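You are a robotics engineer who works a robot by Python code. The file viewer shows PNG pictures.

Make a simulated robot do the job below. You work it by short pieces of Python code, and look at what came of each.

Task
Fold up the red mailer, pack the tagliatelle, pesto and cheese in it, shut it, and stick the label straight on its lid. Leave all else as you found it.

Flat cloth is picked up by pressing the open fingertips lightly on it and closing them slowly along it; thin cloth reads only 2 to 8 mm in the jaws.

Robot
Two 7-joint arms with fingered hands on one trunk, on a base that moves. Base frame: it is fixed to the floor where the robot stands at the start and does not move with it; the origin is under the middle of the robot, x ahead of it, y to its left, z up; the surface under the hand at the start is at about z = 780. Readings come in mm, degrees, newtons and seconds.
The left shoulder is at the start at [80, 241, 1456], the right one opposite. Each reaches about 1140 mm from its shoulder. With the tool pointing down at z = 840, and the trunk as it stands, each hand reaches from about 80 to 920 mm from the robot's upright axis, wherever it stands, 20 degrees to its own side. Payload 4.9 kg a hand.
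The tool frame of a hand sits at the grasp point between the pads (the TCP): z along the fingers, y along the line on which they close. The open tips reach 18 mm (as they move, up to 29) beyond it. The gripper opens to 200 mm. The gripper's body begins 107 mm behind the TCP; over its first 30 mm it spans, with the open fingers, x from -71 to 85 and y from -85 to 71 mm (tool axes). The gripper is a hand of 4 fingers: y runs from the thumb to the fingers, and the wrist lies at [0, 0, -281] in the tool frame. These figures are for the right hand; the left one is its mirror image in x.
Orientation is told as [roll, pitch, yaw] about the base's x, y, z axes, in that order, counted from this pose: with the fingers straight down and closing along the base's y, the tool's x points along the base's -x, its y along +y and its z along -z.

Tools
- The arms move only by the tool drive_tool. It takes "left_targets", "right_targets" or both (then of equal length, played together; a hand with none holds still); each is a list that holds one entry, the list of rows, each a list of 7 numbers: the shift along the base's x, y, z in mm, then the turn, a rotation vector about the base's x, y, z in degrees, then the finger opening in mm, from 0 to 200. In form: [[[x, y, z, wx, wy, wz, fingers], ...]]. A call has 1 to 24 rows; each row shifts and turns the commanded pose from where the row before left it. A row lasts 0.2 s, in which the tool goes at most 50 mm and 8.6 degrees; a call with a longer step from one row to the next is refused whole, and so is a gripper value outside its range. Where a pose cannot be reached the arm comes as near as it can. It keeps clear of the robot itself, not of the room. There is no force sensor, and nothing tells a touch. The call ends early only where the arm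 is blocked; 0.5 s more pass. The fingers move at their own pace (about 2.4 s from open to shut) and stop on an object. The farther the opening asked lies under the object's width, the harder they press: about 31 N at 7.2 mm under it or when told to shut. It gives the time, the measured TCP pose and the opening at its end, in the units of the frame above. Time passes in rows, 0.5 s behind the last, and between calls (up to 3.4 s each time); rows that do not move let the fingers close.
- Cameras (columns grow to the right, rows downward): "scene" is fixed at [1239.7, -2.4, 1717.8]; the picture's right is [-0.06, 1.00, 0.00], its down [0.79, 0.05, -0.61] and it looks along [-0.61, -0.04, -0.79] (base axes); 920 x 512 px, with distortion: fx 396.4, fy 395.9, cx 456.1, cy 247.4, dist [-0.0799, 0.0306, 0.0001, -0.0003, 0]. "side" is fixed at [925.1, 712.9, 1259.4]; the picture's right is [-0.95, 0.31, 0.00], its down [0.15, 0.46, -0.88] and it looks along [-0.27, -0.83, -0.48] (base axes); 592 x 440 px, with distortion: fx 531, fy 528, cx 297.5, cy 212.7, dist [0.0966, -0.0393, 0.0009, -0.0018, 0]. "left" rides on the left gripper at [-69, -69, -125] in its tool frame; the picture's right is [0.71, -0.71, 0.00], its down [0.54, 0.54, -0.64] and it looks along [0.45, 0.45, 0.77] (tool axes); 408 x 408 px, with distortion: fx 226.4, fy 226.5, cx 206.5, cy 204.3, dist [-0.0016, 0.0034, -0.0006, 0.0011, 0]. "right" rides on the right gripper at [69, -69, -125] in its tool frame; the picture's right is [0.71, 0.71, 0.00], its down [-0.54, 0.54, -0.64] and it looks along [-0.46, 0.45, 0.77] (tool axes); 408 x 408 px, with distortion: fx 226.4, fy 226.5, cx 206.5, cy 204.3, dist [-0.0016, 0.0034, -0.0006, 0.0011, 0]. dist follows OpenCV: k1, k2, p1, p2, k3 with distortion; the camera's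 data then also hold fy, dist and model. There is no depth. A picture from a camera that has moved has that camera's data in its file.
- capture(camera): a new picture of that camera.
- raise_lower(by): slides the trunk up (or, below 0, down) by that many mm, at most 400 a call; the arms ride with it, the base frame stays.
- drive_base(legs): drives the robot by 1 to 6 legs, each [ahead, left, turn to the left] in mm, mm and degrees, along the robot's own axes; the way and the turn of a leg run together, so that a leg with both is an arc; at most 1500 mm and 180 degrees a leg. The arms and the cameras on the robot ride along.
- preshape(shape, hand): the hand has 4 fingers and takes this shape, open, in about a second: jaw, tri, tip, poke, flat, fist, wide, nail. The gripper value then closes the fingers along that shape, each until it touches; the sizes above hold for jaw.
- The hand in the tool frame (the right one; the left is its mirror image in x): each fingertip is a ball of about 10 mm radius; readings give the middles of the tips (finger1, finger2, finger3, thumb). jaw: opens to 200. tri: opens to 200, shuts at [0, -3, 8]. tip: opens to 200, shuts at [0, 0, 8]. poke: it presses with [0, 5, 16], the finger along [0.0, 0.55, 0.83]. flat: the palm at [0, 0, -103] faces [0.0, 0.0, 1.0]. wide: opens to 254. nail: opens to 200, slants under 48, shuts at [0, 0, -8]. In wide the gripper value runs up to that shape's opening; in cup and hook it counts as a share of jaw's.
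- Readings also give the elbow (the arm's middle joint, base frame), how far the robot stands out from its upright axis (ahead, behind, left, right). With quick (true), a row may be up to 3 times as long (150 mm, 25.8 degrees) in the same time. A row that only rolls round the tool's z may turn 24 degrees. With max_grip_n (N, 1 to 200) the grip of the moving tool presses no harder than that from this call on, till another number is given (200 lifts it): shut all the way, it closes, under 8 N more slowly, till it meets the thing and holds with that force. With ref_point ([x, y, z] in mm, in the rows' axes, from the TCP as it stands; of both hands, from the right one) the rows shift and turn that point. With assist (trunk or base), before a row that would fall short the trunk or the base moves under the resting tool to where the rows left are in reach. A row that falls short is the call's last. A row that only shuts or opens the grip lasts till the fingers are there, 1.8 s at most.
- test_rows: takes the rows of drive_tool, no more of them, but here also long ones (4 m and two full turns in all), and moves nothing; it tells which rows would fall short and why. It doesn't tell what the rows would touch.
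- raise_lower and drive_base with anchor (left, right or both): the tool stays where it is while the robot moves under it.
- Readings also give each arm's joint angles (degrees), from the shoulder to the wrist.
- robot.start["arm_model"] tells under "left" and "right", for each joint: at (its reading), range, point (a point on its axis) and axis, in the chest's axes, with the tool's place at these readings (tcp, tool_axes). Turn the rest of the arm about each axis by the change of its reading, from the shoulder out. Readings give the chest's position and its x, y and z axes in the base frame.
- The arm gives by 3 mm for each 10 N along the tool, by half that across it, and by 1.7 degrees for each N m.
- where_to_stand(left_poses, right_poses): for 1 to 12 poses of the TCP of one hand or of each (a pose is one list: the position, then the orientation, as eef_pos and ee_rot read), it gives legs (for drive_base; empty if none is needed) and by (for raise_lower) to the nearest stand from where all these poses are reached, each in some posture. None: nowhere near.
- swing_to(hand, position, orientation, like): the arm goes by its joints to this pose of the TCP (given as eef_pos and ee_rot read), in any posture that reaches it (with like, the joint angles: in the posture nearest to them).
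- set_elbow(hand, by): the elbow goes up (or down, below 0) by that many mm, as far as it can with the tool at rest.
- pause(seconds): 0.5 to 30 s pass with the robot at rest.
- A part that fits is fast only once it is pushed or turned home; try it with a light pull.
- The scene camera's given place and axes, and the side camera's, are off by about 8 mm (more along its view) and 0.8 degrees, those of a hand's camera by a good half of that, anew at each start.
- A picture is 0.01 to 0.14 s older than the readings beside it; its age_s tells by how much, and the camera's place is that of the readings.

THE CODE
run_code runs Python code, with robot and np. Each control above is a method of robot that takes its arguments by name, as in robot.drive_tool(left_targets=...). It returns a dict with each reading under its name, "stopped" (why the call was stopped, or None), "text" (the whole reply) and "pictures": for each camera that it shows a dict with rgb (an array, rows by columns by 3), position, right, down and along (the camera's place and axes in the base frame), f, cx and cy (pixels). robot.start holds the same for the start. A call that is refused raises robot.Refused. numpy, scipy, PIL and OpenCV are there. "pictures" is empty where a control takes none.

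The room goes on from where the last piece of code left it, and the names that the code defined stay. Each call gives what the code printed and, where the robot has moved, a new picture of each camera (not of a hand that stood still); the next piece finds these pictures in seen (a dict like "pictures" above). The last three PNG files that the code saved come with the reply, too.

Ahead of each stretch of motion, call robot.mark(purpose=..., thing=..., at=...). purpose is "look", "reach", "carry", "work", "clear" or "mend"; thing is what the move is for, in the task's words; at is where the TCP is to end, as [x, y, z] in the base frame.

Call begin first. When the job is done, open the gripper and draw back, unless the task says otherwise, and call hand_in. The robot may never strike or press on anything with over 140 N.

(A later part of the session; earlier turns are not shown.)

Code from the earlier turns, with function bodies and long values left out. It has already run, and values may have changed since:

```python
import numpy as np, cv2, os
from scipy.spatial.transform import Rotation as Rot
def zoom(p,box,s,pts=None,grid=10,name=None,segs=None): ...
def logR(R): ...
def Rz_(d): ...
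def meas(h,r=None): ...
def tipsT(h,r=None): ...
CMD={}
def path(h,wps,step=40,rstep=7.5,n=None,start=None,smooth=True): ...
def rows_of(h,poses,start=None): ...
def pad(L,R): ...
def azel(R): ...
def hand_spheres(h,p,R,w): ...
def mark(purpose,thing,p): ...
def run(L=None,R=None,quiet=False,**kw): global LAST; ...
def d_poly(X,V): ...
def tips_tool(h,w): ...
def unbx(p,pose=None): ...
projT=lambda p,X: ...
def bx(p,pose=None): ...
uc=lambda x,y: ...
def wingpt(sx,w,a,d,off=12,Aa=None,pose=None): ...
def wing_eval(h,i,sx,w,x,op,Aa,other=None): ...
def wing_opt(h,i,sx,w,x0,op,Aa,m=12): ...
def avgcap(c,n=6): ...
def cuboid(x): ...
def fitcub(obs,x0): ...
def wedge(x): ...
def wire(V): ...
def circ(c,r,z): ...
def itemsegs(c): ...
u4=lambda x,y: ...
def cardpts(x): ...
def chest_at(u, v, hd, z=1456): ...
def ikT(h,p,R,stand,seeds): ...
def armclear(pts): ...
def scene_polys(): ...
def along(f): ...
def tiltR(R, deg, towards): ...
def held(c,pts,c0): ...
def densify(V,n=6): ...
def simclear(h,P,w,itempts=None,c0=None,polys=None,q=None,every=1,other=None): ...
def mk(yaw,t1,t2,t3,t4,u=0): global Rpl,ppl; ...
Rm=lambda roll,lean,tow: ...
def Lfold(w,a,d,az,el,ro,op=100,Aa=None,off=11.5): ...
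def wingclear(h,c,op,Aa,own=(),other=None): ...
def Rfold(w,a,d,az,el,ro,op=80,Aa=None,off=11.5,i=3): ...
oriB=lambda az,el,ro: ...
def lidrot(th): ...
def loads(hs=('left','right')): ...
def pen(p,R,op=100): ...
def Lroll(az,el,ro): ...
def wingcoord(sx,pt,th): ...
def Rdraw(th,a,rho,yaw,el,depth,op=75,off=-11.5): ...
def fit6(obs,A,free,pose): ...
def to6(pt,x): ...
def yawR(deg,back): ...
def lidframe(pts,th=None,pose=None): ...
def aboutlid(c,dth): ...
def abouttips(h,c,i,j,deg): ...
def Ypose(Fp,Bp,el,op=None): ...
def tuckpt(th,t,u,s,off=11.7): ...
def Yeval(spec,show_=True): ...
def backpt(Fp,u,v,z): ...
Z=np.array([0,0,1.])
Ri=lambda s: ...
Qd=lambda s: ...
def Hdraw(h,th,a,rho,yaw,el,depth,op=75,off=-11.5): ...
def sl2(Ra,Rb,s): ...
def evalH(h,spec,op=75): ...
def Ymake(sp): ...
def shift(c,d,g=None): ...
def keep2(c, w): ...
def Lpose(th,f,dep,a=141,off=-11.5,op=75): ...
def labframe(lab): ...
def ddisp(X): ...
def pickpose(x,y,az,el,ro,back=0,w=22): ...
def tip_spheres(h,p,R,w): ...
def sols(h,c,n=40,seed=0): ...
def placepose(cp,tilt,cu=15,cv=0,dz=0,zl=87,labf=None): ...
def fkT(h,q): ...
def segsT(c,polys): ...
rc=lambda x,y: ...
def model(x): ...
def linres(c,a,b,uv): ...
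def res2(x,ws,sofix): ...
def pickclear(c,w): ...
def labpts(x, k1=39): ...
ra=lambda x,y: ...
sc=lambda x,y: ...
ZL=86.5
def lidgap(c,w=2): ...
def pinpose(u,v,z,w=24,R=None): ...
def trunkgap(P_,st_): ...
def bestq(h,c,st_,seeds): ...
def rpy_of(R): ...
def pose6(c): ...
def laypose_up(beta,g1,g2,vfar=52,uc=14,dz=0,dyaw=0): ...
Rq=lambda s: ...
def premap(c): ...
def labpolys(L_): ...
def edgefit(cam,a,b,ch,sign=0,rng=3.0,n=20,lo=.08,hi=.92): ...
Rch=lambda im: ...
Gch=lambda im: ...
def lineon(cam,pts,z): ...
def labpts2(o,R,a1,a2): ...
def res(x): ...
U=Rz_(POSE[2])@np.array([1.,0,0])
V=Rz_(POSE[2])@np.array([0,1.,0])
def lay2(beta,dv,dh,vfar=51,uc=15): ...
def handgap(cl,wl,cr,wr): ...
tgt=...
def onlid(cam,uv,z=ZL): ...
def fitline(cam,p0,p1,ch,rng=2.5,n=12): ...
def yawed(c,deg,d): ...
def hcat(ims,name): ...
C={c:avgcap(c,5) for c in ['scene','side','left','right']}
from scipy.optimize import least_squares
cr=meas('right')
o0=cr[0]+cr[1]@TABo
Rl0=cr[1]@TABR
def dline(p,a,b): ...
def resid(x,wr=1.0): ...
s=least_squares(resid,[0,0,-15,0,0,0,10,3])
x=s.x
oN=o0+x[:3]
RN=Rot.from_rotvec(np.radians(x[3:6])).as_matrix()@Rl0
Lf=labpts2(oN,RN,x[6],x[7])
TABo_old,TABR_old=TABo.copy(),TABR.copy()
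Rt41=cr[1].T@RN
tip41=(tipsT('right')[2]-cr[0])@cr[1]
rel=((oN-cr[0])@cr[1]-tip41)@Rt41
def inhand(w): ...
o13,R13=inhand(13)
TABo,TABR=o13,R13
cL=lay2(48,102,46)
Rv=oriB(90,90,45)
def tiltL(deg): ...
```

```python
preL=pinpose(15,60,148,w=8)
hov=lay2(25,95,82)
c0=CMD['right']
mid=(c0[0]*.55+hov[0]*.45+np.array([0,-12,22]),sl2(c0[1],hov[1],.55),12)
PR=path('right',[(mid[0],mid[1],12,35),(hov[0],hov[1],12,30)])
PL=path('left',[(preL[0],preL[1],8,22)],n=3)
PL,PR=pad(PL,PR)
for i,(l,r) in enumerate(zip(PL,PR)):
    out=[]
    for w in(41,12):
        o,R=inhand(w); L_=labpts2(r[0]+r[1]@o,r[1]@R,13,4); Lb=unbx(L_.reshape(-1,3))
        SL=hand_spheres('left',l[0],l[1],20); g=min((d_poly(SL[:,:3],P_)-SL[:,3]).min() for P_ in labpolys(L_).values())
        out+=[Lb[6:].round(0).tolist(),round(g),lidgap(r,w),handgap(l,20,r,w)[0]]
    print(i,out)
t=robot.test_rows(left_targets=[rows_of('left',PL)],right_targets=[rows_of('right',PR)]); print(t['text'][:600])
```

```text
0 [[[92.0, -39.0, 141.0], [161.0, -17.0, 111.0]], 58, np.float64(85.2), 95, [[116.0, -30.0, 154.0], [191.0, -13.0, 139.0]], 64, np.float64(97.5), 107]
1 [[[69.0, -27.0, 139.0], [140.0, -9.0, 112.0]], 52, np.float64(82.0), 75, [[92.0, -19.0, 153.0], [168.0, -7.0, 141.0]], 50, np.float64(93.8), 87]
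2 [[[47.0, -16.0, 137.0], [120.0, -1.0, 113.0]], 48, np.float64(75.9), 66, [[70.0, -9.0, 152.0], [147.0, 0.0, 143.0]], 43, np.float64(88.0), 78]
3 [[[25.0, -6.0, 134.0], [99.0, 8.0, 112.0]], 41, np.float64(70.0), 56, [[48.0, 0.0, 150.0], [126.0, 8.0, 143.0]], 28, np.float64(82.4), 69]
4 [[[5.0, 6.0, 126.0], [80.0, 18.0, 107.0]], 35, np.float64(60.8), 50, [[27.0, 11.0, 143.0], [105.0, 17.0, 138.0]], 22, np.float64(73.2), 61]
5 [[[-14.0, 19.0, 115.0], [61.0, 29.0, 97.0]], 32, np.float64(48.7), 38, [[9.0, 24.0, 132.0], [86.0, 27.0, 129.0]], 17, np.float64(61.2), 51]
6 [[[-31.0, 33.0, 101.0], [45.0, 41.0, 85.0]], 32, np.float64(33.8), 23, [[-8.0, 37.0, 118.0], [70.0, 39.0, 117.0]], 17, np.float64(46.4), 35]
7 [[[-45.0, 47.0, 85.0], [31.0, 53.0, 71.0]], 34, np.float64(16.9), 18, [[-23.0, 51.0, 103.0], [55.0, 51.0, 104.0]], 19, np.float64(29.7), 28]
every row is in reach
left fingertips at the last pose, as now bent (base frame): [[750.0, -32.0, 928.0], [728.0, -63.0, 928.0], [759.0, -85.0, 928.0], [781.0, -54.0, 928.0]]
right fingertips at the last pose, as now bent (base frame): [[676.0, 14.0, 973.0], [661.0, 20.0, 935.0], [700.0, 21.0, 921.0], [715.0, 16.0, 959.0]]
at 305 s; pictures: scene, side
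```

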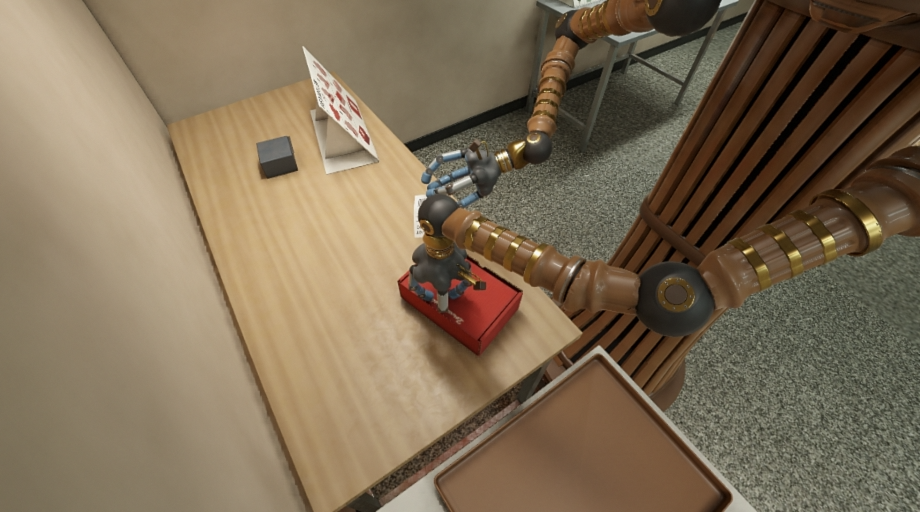

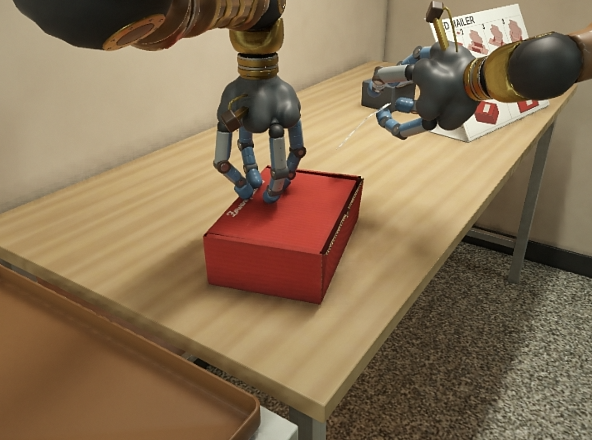

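```python
mark('mend','label: bring it back over the lid',hov[0])
run(PL,PR)
loads()
C={c:avgcap(c,4) for c in ['scene','side','left','right']}
cr=meas('right'); o,R=inhand(12); Lp=labpts2(cr[0]+cr[1]@o,cr[1]@R,13,4); pol=labpolys(Lp)
hcat([zoom(C['scene'],(410,220,520,330),7,grid=10,segs=segsT('scene',pol)),zoom(C['side'],(220,110,380,230),6.4,grid=10,segs=segsT('side',pol))],'a.png')
hcat([zoom(C[c],(0,0,408,408),2.2,grid=50,segs=segsT(c,pol)) for c in('left','right')],'b.png')
```

```text
left pos [ -6.8  78.2 155.6] err [-0.4 -1.  -0.4] roterr [-0.   0.  -0.1] azelroll [  0.   90.  118.4] w 6.5 q [-10.5, 62.2, -78.8, 65.3, 60.1, -87.7, -45.3] elbow [-393.  -79.  476.]
   tips [[-13.5, 66.5, 146.7], [4.9, 71.6, 147.5], [-0.1, 89.8, 147.2], [-19.4, 85.2, 147.4]]
right pos [ -6.4 -28.7 168. ] err [-2.3 -1.9  0.6] roterr [ 0.1 -0.2 -0.1] azelroll [ 39.4   8.2 113.4] w 26.6 q [-65.9, -25.5, 17.7, 113.7, -74.5, -89.8, -155.8] elbow [ 130. -515.  253.]
   tips [[-2.1, -29.1, 177.5], [-0.7, -32.4, 163.8], [-11.6, -24.9, 158.0], [-13.0, -19.2, 172.4]]
t 306.8 stopped None chest z 1456.0 {"left joints allow a turn about the tool's z of": [130.0, -240.0], "right joints allow a turn about the tool's z of": [330.0, -20.0]}
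left err [-0.4 -1.  -0.4] rot [-0.   0.  -0.1] box tips [[4.5, 49.8, 146.7], [23.6, 49.4, 147.5], [24.1, 68.3, 147.2], [4.2, 69.4, 147.4]] defl [[0.5, -0.3, 0.9], [-0.3, -0.5, 0.1], [-0.6, 0.4, 0.4], [0.1, -0.4, 0.2]]
right err [-2.3 -1.9  0.6] rot [ 0.1 -0.2 -0.1] box tips [[-12.0, -45.0, 177.5], [-11.6, -48.6, 163.8], [-19.9, -38.3, 158.0], [-19.7, -32.4, 172.4]] defl [[-5.6, -0.6, -6.9], [-1.0, -8.2, -6.6], [4.3, -1.9, -6.9], [-0.0, 3.9, -5.5]]
at 307 s; pictures: scene, right, left, side, a.png, b.png
```

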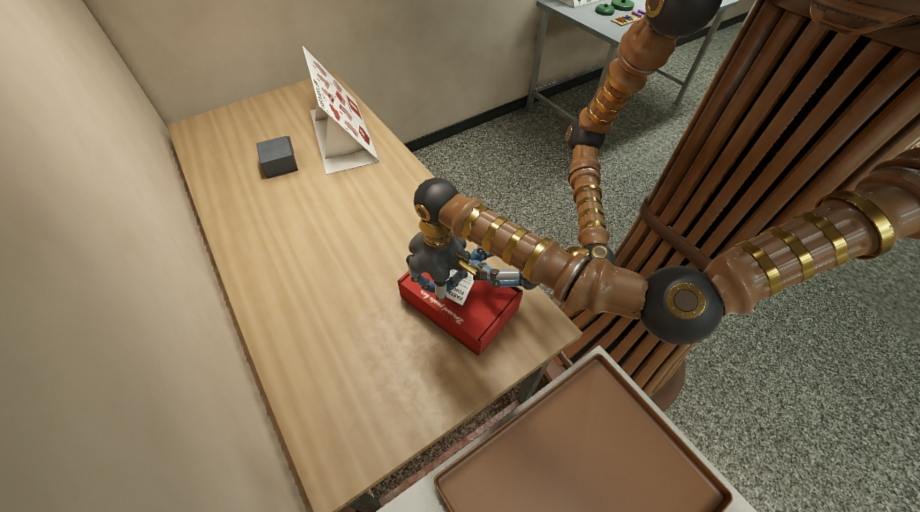

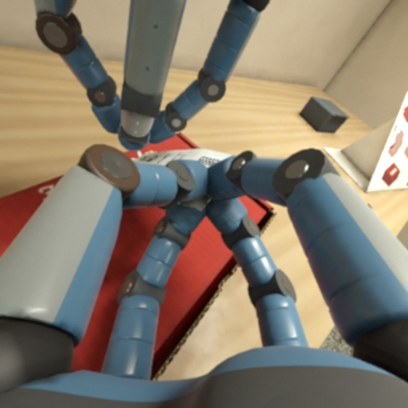

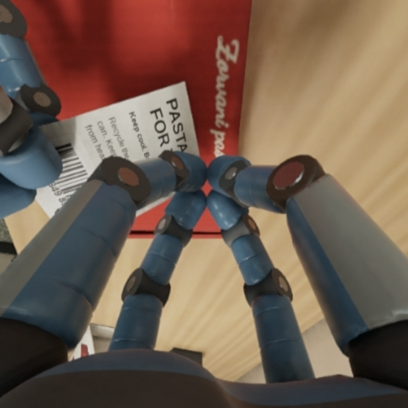

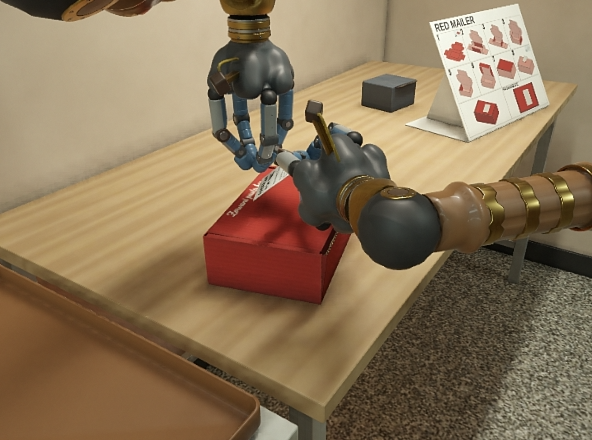

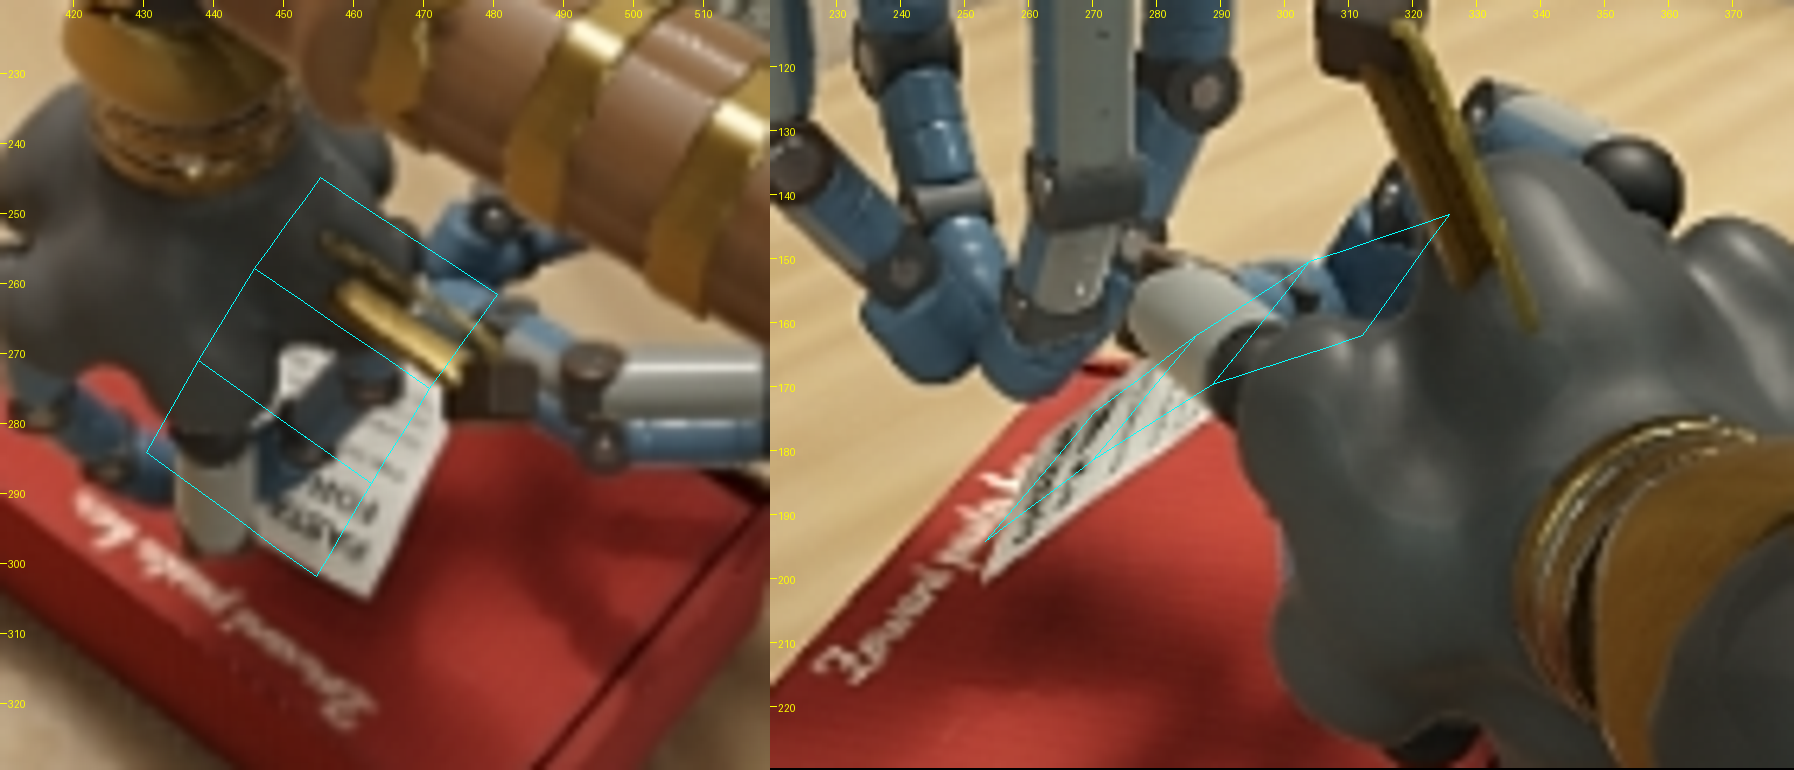

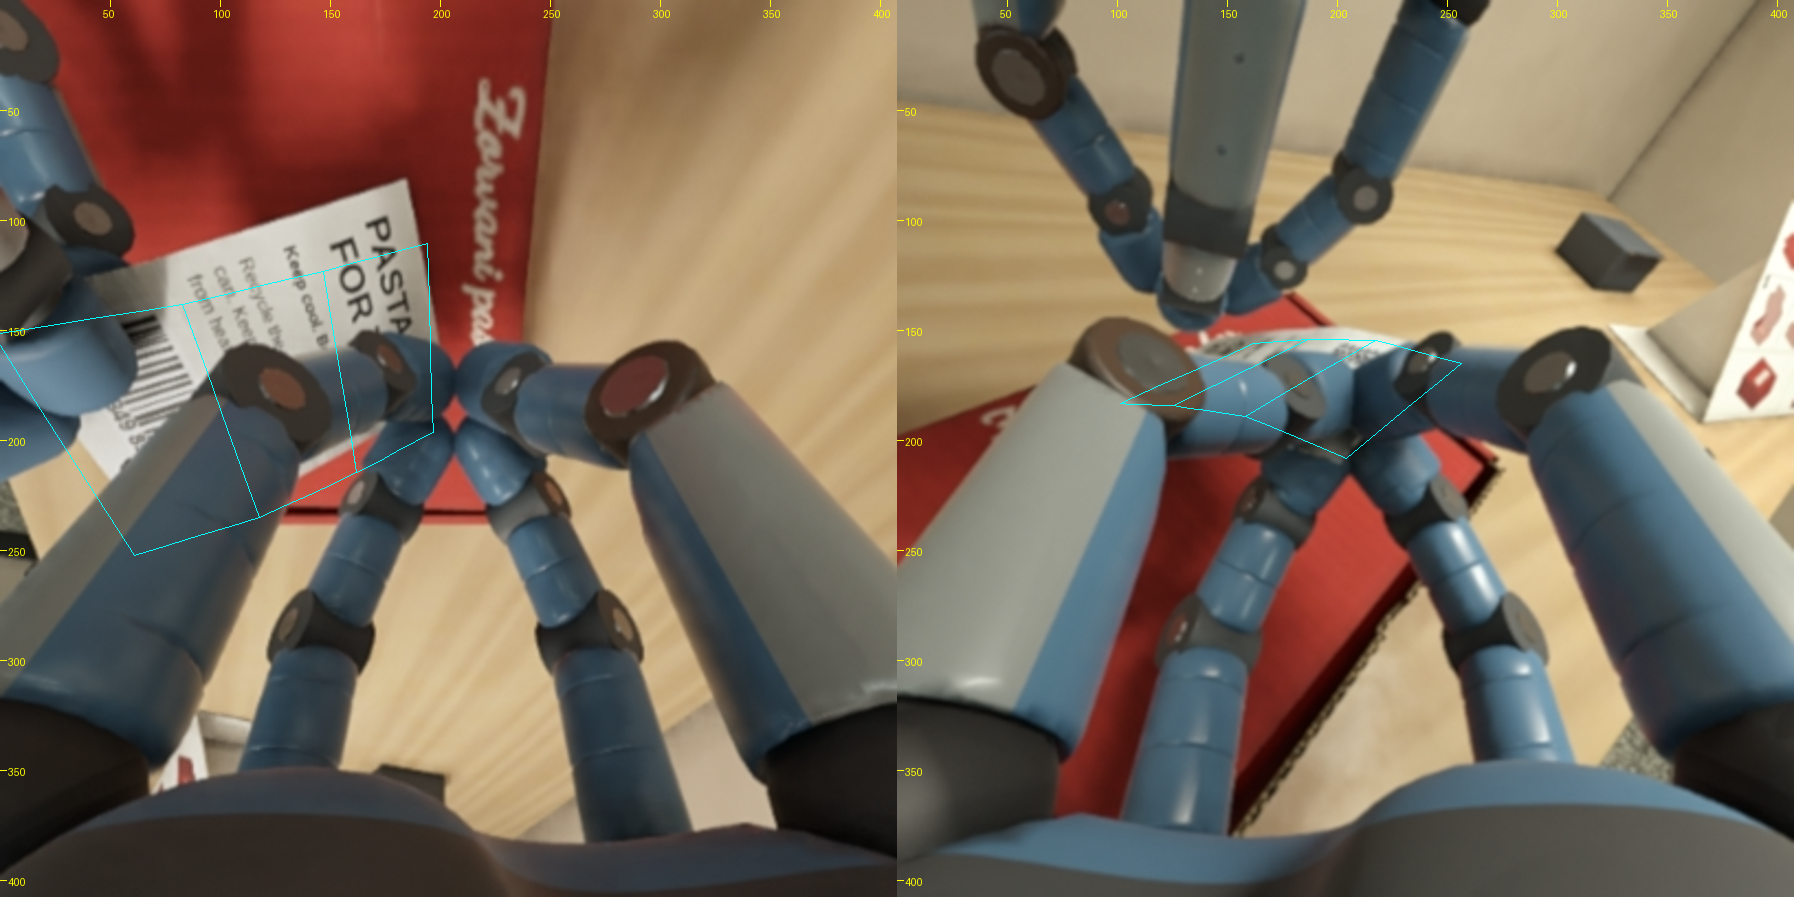

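```python
zoom(C['left'],(10,60,250,250),6,name='a.png',grid=10)
hcat([zoom(C['scene'],(435,255,490,315),14,grid=5),zoom(C['side'],(240,150,305,210),14,grid=5)],'b.png')
zoom(C['right'],(120,135,260,225),10,name='c.png',grid=10)
```

```text
at 307 s; pictures: a.png, b.png, c.png
```

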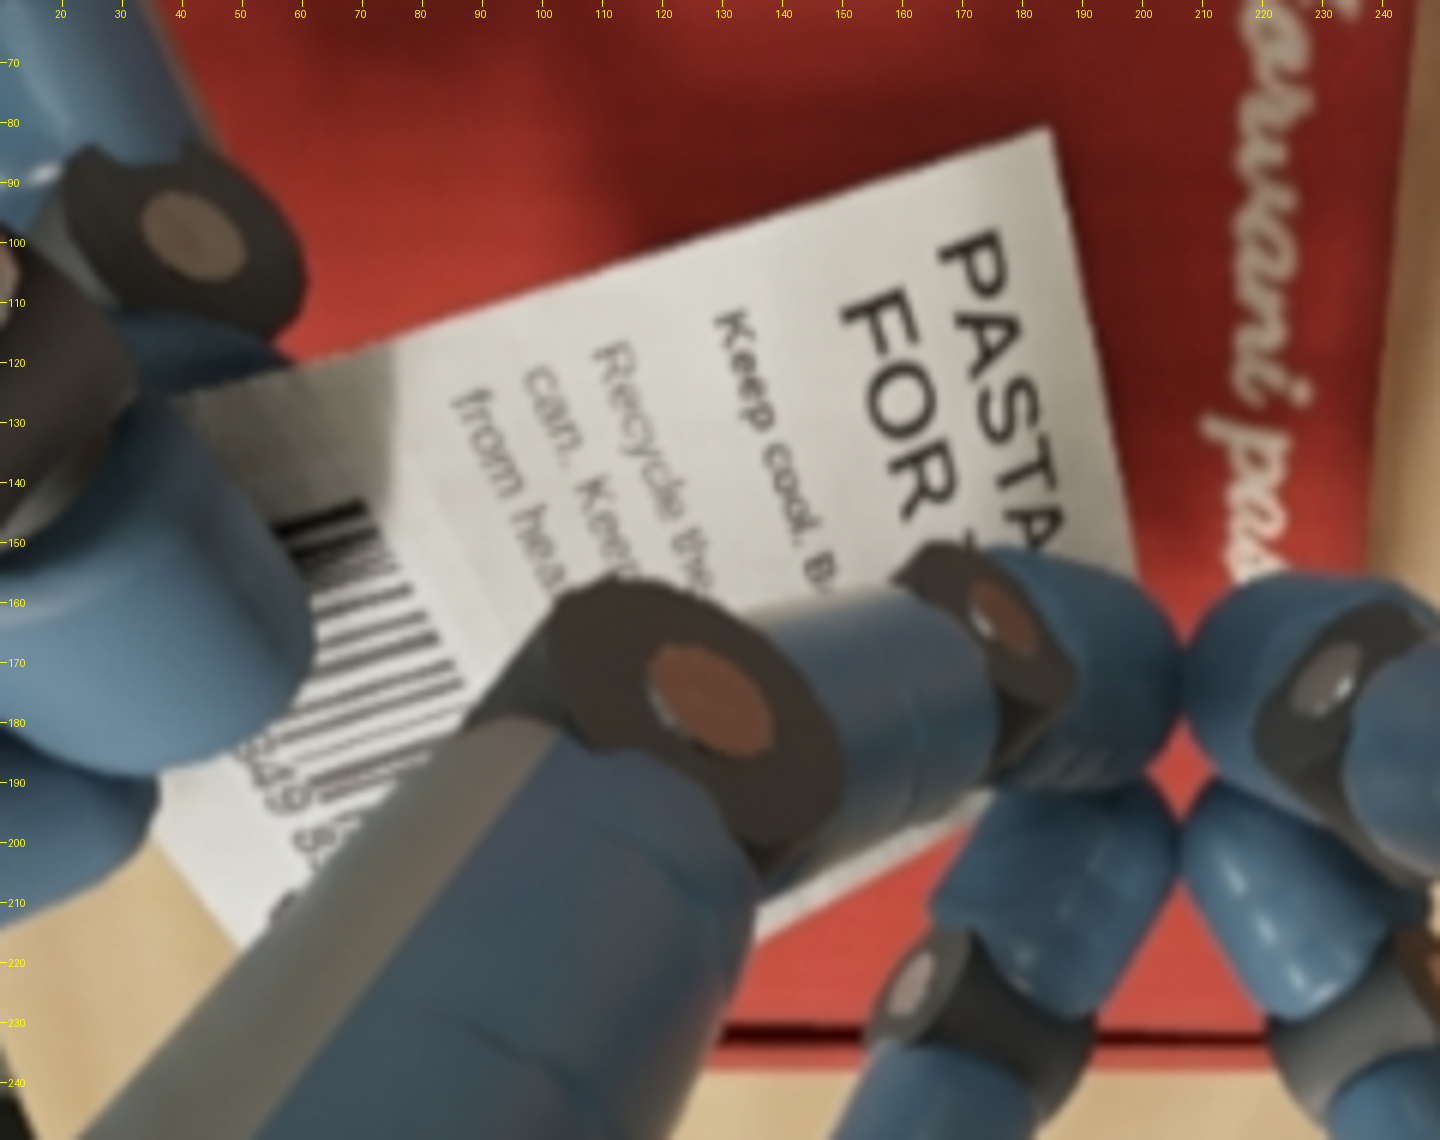

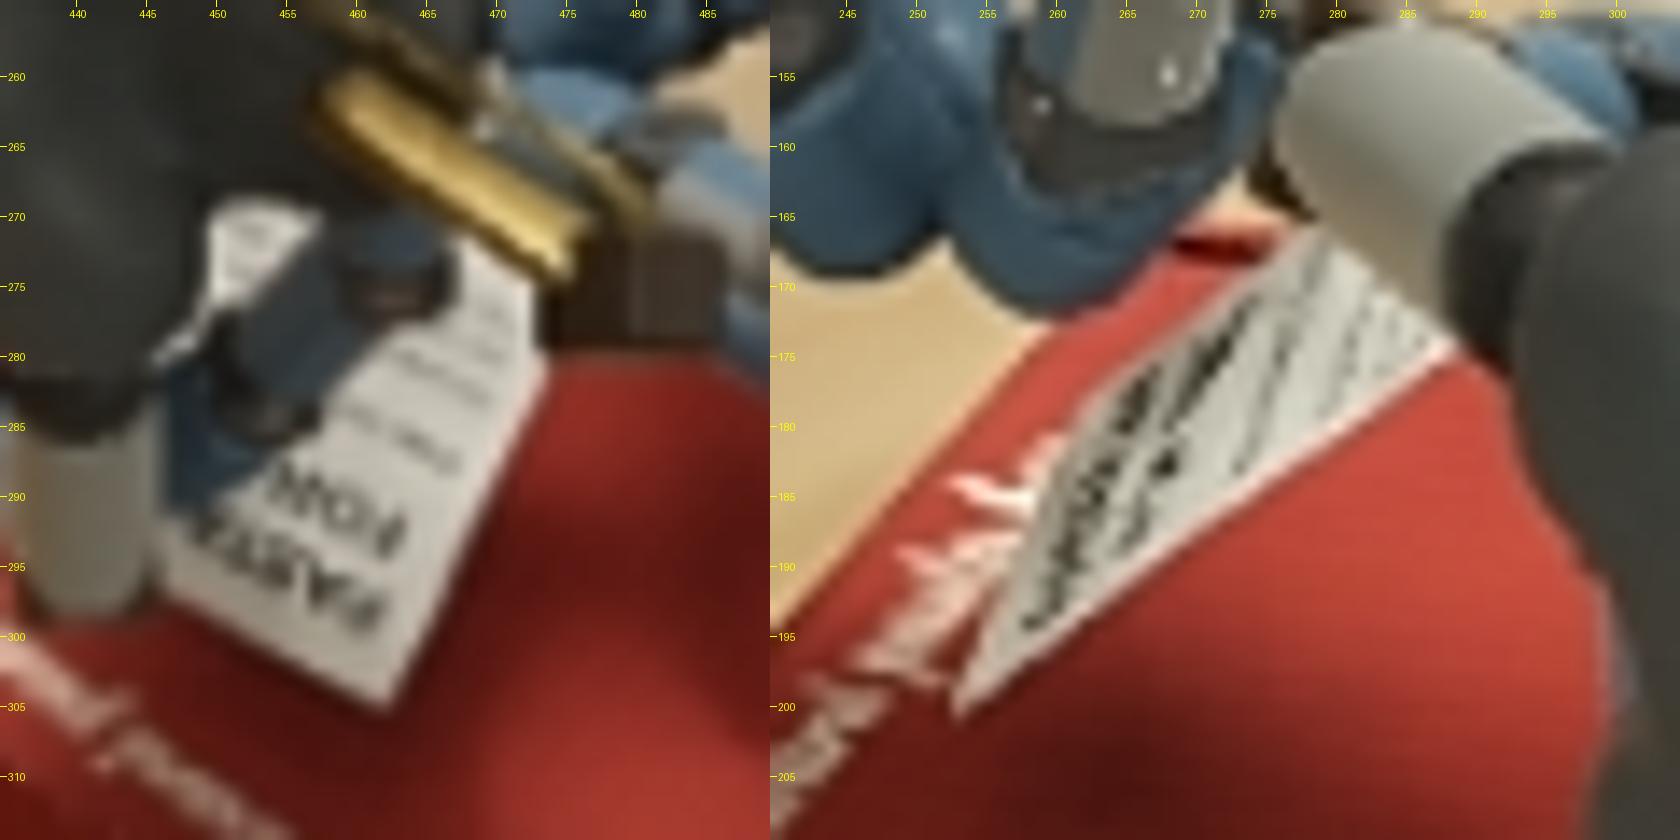

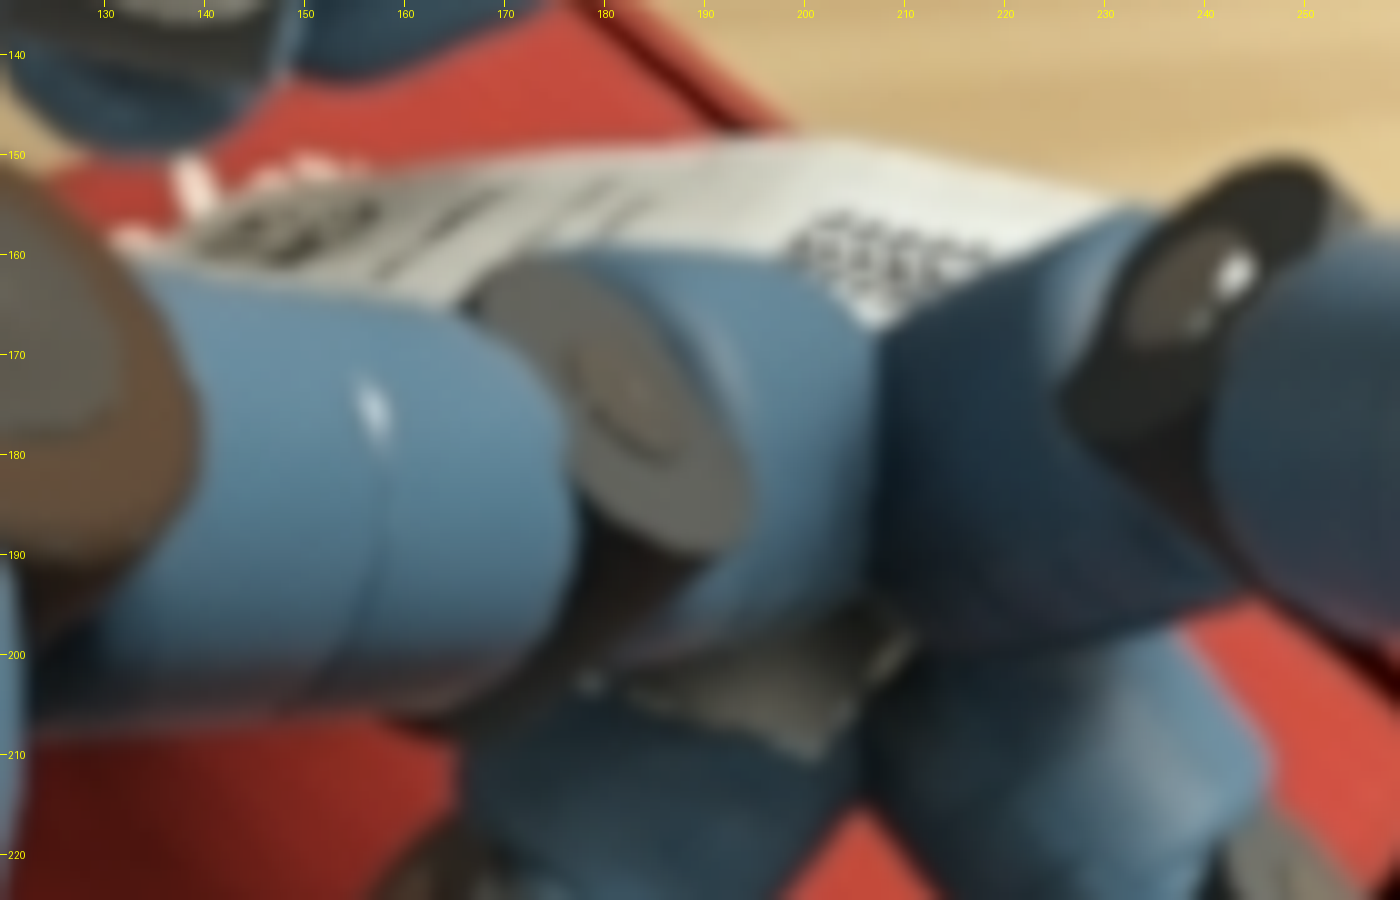

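```python
cr=meas('right')
def fitlab(obs,o0,Rl0,a0=(12,3),pw=0.1):
    def resid(x):
        o=o0+x[:3]; R=Rot.from_rotvec(np.radians(x[3:6])).as_matrix()@Rl0
        L_=labpts2(o,R,x[6],x[7]); r=[]
        for cam,w,a,b,uv in obs:
            pa=np.squeeze(projT(C[cam],L_[a])); uv=np.array(uv,float)
            if b is None: r+=list(w*(pa-uv))
            else: r.append(w*dline(uv,pa,np.squeeze(projT(C[cam],L_[b]))))
        return np.array(r+[pw*(x[6]-a0[0]),pw*(x[7]-a0[1])])
    s=least_squares(resid,[0,0,0,0,0,0,*a0]); x=s.x
    return o0+x[:3],Rot.from_rotvec(np.radians(x[3:6])).as_matrix()@Rl0,x,resid(x)
obs=[('left',1,(3,0),None,(184.3,80.7)),('left',1,(0,0),(1,0),(42,125)),('left',1,(1,0),(2,0),(100,107.3)),('left',1,(2,0),(3,0),(160,88.3)),('left',1,(3,0),(3,1),(199,155)),
('left',1,(1,1),(2,1),(136,216.5)),('left',1,(2,1),(3,1),(171,196)),('left',1,(0,0),(0,1),(36,200)),('left',1,(0,0),(0,1),(50,217)),
('scene',1.5,(3,0),None,(462.3,305.5)),('scene',1.5,(1,0),(2,0),(473.7,281)),('scene',1.5,(3,0),(3,1),(446.3,297.3)),
('side',1,(3,0),None,(252.7,201)),('side',1,(1,0),(2,0),(288.5,174.7)),('side',1,(3,0),(3,1),(258.5,184)),('side',1,(2,1),(3,1),(268,174.3)),('side',1,(2,1),(3,1),(278,166)),
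('right',.5,(0,0),None,(201,210.5)),('right',.5,(1,1),None,(203,148)),('right',.5,(0,1),(1,1),(230,154.5)),('right',.5,(2,1),(3,1),(155,152.3))]
oN,RN,x,r=fitlab(obs,cr[0]+cr[1]@TABo_old,cr[1]@TABR_old); print(x.round(1),r.round(1))
Lf=labpts2(oN,RN,x[6],x[7]); print(unbx(Lf.reshape(-1,3)).round(1))
print('x axis in box',(RN[:,0]@np.c_[U,V,Z]).round(3),'y',(RN[:,1]@np.c_[U,V,Z]).round(3))
print('tips in tab',((tipsT('right')-oN)@RN).round(1))
print('rot vs old (tab frame)',np.degrees(logR((cr[1]@TABR_old).T@RN)).round(1))
pol=labpolys(Lf)
hcat([zoom(C['scene'],(410,220,520,330),7,grid=10,segs=segsT('scene',pol)),zoom(C['side'],(220,110,380,230),6.4,grid=10,segs=segsT('side',pol))],'a.png')
hcat([zoom(C[c],(0,50,300,300),3,grid=50,segs=segsT(c,pol)) for c in('left','right')],'b.png')
```

```text
[-2.7  5.3 -1.5 -3.   0.6  6.7 16.5 -2. ] [ 1.1 -1.1 -0.3 -0.4  0.4  1.5 -2.4 -1.2 -1.  -1.5 -0.2  0.5 -0.2  0.2 -0.4  1.8 -0.4 -1.4  0.4  0.8 -0.4  2.3 -0.6  1.6  0.7  2.7  0.5 -0.5]
[[-32.1 -47.  168.1]
 [ 44.7 -34.2 171.7]
 [-37.1 -12.1 150.3]
 [ 39.7   0.7 153.9]
 [-40.6  15.7 123.9]
 [ 36.3  28.6 127.5]
 [-44.2  44.4  98.5]
 [ 32.7  57.3 102. ]]
x axis in box [0.98 0.17 0.05] y [-0.13  0.88 -0.45]
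tips in tab [[20.5 -5.   7. ]
 [19.7 -2.1 -6.8]
 [13.  10.7 -6.6]
 [14.9  9.4  8.8]]
rot vs old (tab frame) [-2.1 -1.4  6.9]
at 307 s; pictures: a.png, b.png
```

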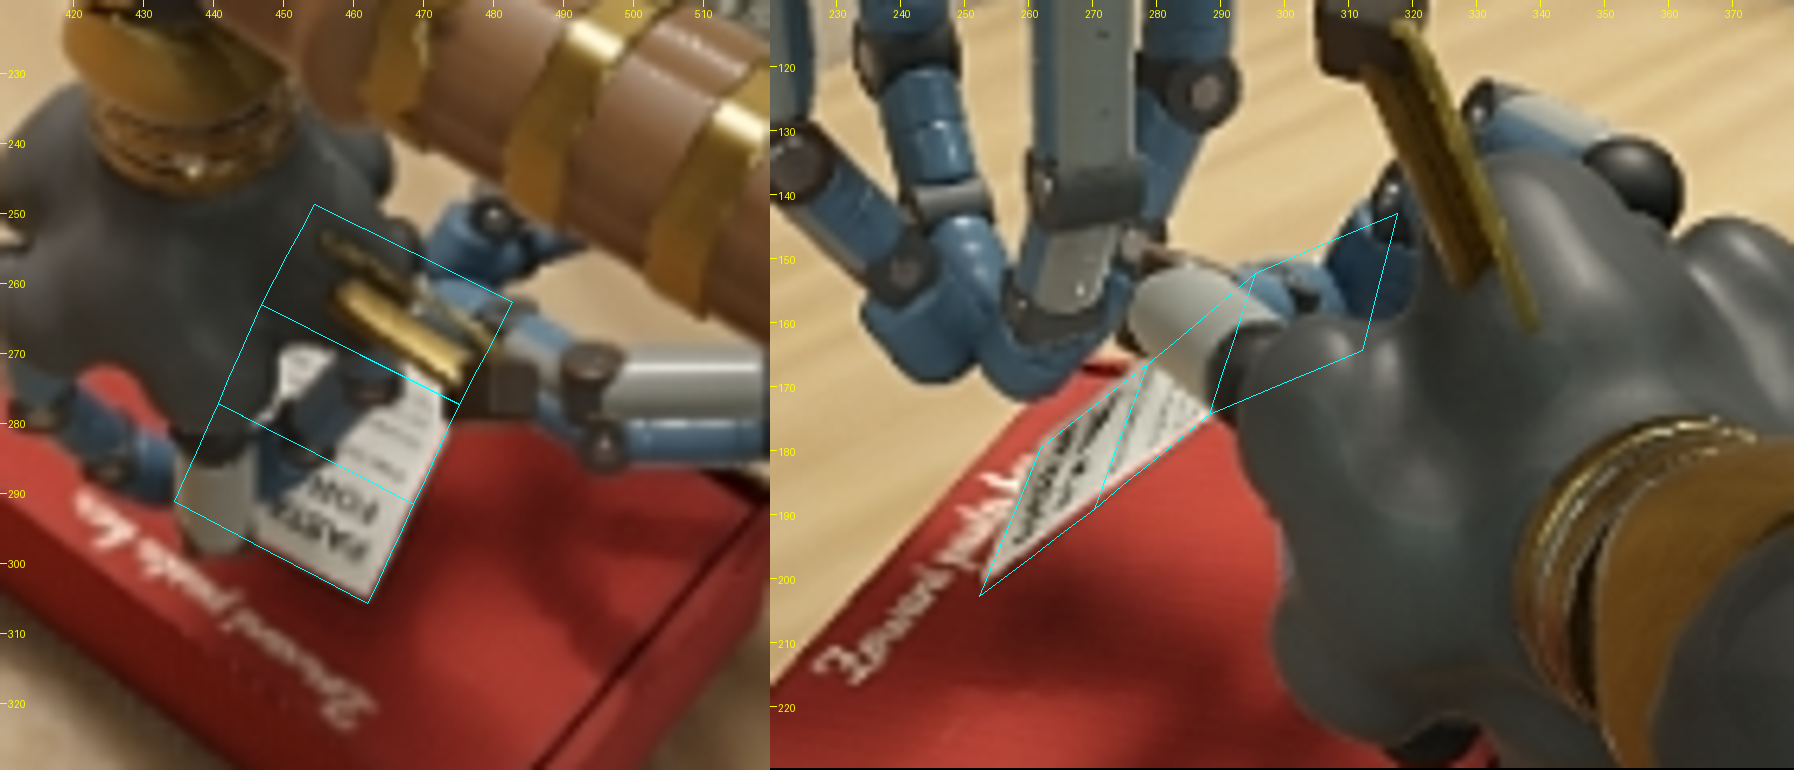

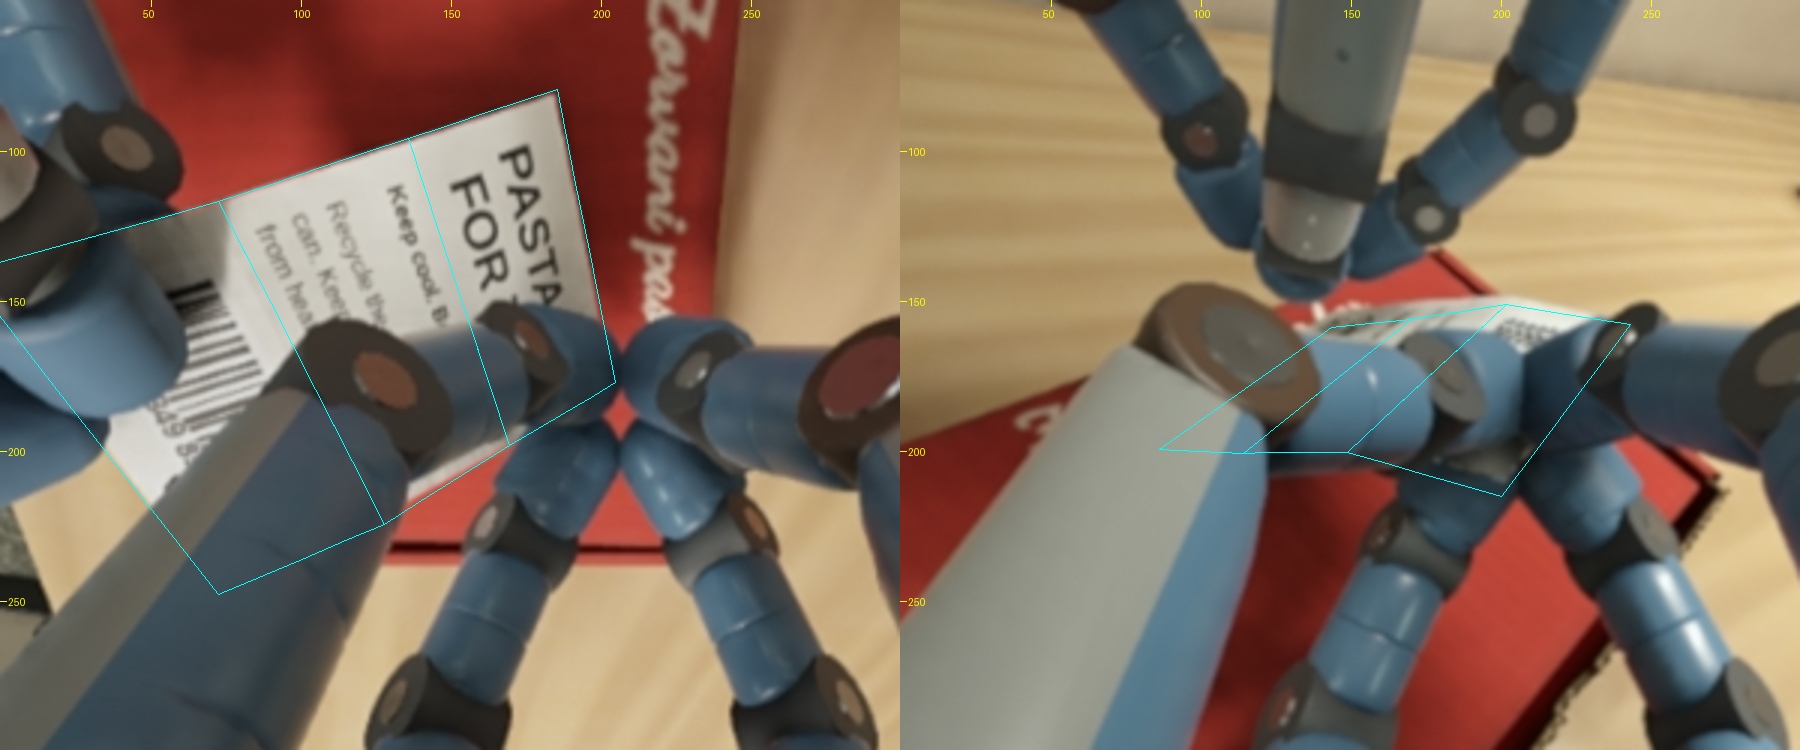

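```python
TABo=(oN-cr[0])@cr[1]; TABR=cr[1].T@RN
errR=cr[0]-CMD['right'][0]; print(errR.round(1))
pinL=pinpose(13,35,ZL+9,w=8)
for a in[(25,95,78),(34,95,61),(38,97,55),(42,99,52),(42,99,48),(45,100,47),(48,102,46),(52,104,46)]:
    c=lay2(*a); L_=labpts2(c[0]+c[1]@TABo,c[1]@TABR,0,0); h1=unbx(L_[1,0])
    t=robot.test_rows(right_targets=[rows_of('right',path('right',[(c[0],c[1],12)]))])
    print(a,unbx(c[0]).round(0),np.round(azel(c[1]),0),'lidgap',lidgap(c,6),'hinge',h1[1].round(1),(h1[2]-ZL).round(1),handgap(pinL,8,c,6),t['text'].split('\n')[0][:200])
```

```text
[-2.3 -1.9  0.6]
(25, 95, 78) [ -8. -43. 164.] [ 48.  10. 116.] lidgap 30.2 hinge -8.2 61.3 (-2, 31, 54) every row is in reach
(34, 95, 61) [ -8. -43. 147.] [ 50.  14. 108.] lidgap 15.1 hinge -11.3 38.9 (-2, 33, 54) every row is in reach
(38, 97, 55) [ -8. -45. 141.] [ 51.  15. 104.] lidgap 9.8 hinge -14.9 30.7 (1, 34, 54) every row is in reach
(42, 99, 52) [ -8. -47. 137.] [ 52.  16. 100.] lidgap 7.6 hinge -18.6 25.6 (3, 34, 54) every row is in reach
(42, 99, 48) [ -8. -47. 133.] [ 52.  16. 100.] lidgap 3.6 hinge -18.6 21.6 (4, 34, 54) every row is in reach
(45, 100, 47) [ -8. -48. 132.] [53. 18. 97.] lidgap 3.3 hinge -21.1 19.1 (5, 34, 54) every row is in reach
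(48, 102, 46) [ -8. -50. 131.] [54. 19. 94.] lidgap 3.1 hinge -24.6 16.6 (8, 34, 53) every row is in reach
(52, 104, 46) [ -8. -53. 131.] [55. 20. 90.] lidgap 4.3 hinge -28.7 14.9 (10, 34, 53) every row is in reach
at 307 s; pictures: scene, side
```

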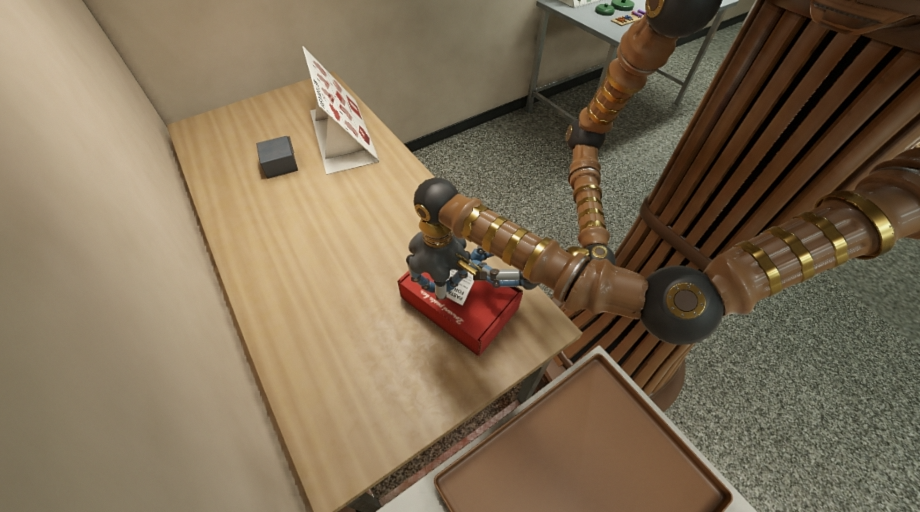

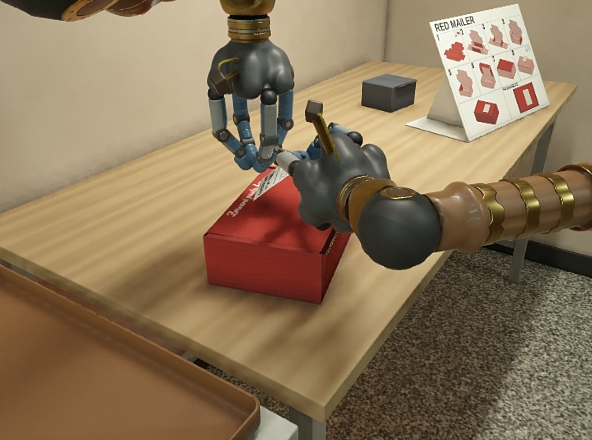

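```python
Ws=[lay2(26,94,76),lay2(29,94,68),lay2(35,95,61),lay2(42,99,53),lay2(50,103,47)]
PR=path('right',[(c[0]-errR*[1,1,0],c[1],12,14) for c in Ws],rstep=6)
print(len(PR),[ (lidgap(c,6),handgap(CMD['left'],8,c,6)[0]) for c in PR])
t=robot.test_rows(right_targets=[rows_of('right',PR)]); print(t['text'].split('\n')[0])
assert 'every row' in t['text'] and min(lidgap(c,6) for c in PR)>3 and min(handgap(CMD['left'],8,c,6)[0] for c in PR)>6
mark('carry','label: lay it square on the lid',PR[-1][0])
run(None,PR); loads()
C={c:avgcap(c,4) for c in ['scene','side','left','right']}
hcat([zoom(C['scene'],(410,220,520,330),7,grid=10,segs=segsT('scene',tgt)),zoom(C['side'],(220,110,380,230),6.4,grid=10,segs=segsT('side',tgt))],'a.png')
zoom(C['left'],(10,40,280,270),5,name='b.png',grid=10,segs=segsT('left',tgt))
```

```text
6 [(np.float64(31.1), 31), (np.float64(26.1), 32), (np.float64(17.3), 36), (np.float64(11.6), 41), (np.float64(7.1), 47), (np.float64(4.7), 46)]
every row is in reach
left pos [ -6.4  78.2 155.3] err [ 0.  -1.1 -0.7] roterr [-0.   0.  -0.1] azelroll [  0.   90.  118.4] w 6.5 q [-10.5, 62.2, -78.8, 65.3, 60.0, -87.7, -45.3] elbow [-393.  -79.  476.]
   tips [[-13.1, 66.4, 146.4], [5.4, 71.5, 147.2], [0.4, 89.8, 146.9], [-19.0, 85.1, 147.1]]
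right pos [  3.3 -33.8 132.6] err [-3.  -1.7  0.2] roterr [0.  0.1 0. ] azelroll [54.5 19.3 92.3] w 26.8 q [-93.4, -23.6, 39.8, 110.6, -55.5, -110.9, -172.2] elbow [ 132. -426.  254.]
   tips [[6.8, -31.1, 142.1], [8.5, -39.6, 130.9], [-0.0, -33.7, 122.4], [-1.7, -22.5, 132.2]]
t 309.1 stopped None chest z 1456.0 {"right joints allow a turn about the tool's z of": [350.0, 0.0]}
left err [ 0.  -1.1 -0.7] rot [-0.   0.  -0.1] box tips [[4.9, 49.6, 146.4], [24.0, 49.1, 147.2], [24.5, 68.1, 146.9], [4.6, 69.2, 147.1]] defl [[0.5, -0.3, 0.9], [-0.3, -0.5, 0.1], [-0.6, 0.4, 0.4], [0.1, -0.4, 0.2]]
right err [-3.  -1.7  0.2] rot [0.  0.1 0. ] box tips [[-4.1, -49.5, 142.1], [-4.9, -58.2, 130.9], [-11.4, -50.1, 122.4], [-9.8, -38.9, 132.2]] defl [[-5.6, -0.6, -6.9], [-1.0, -8.2, -6.6], [5.4, -1.6, -7.1], [0.0, 3.9, -5.5]]
at 309 s; pictures: scene, right, side, a.png, b.png
```

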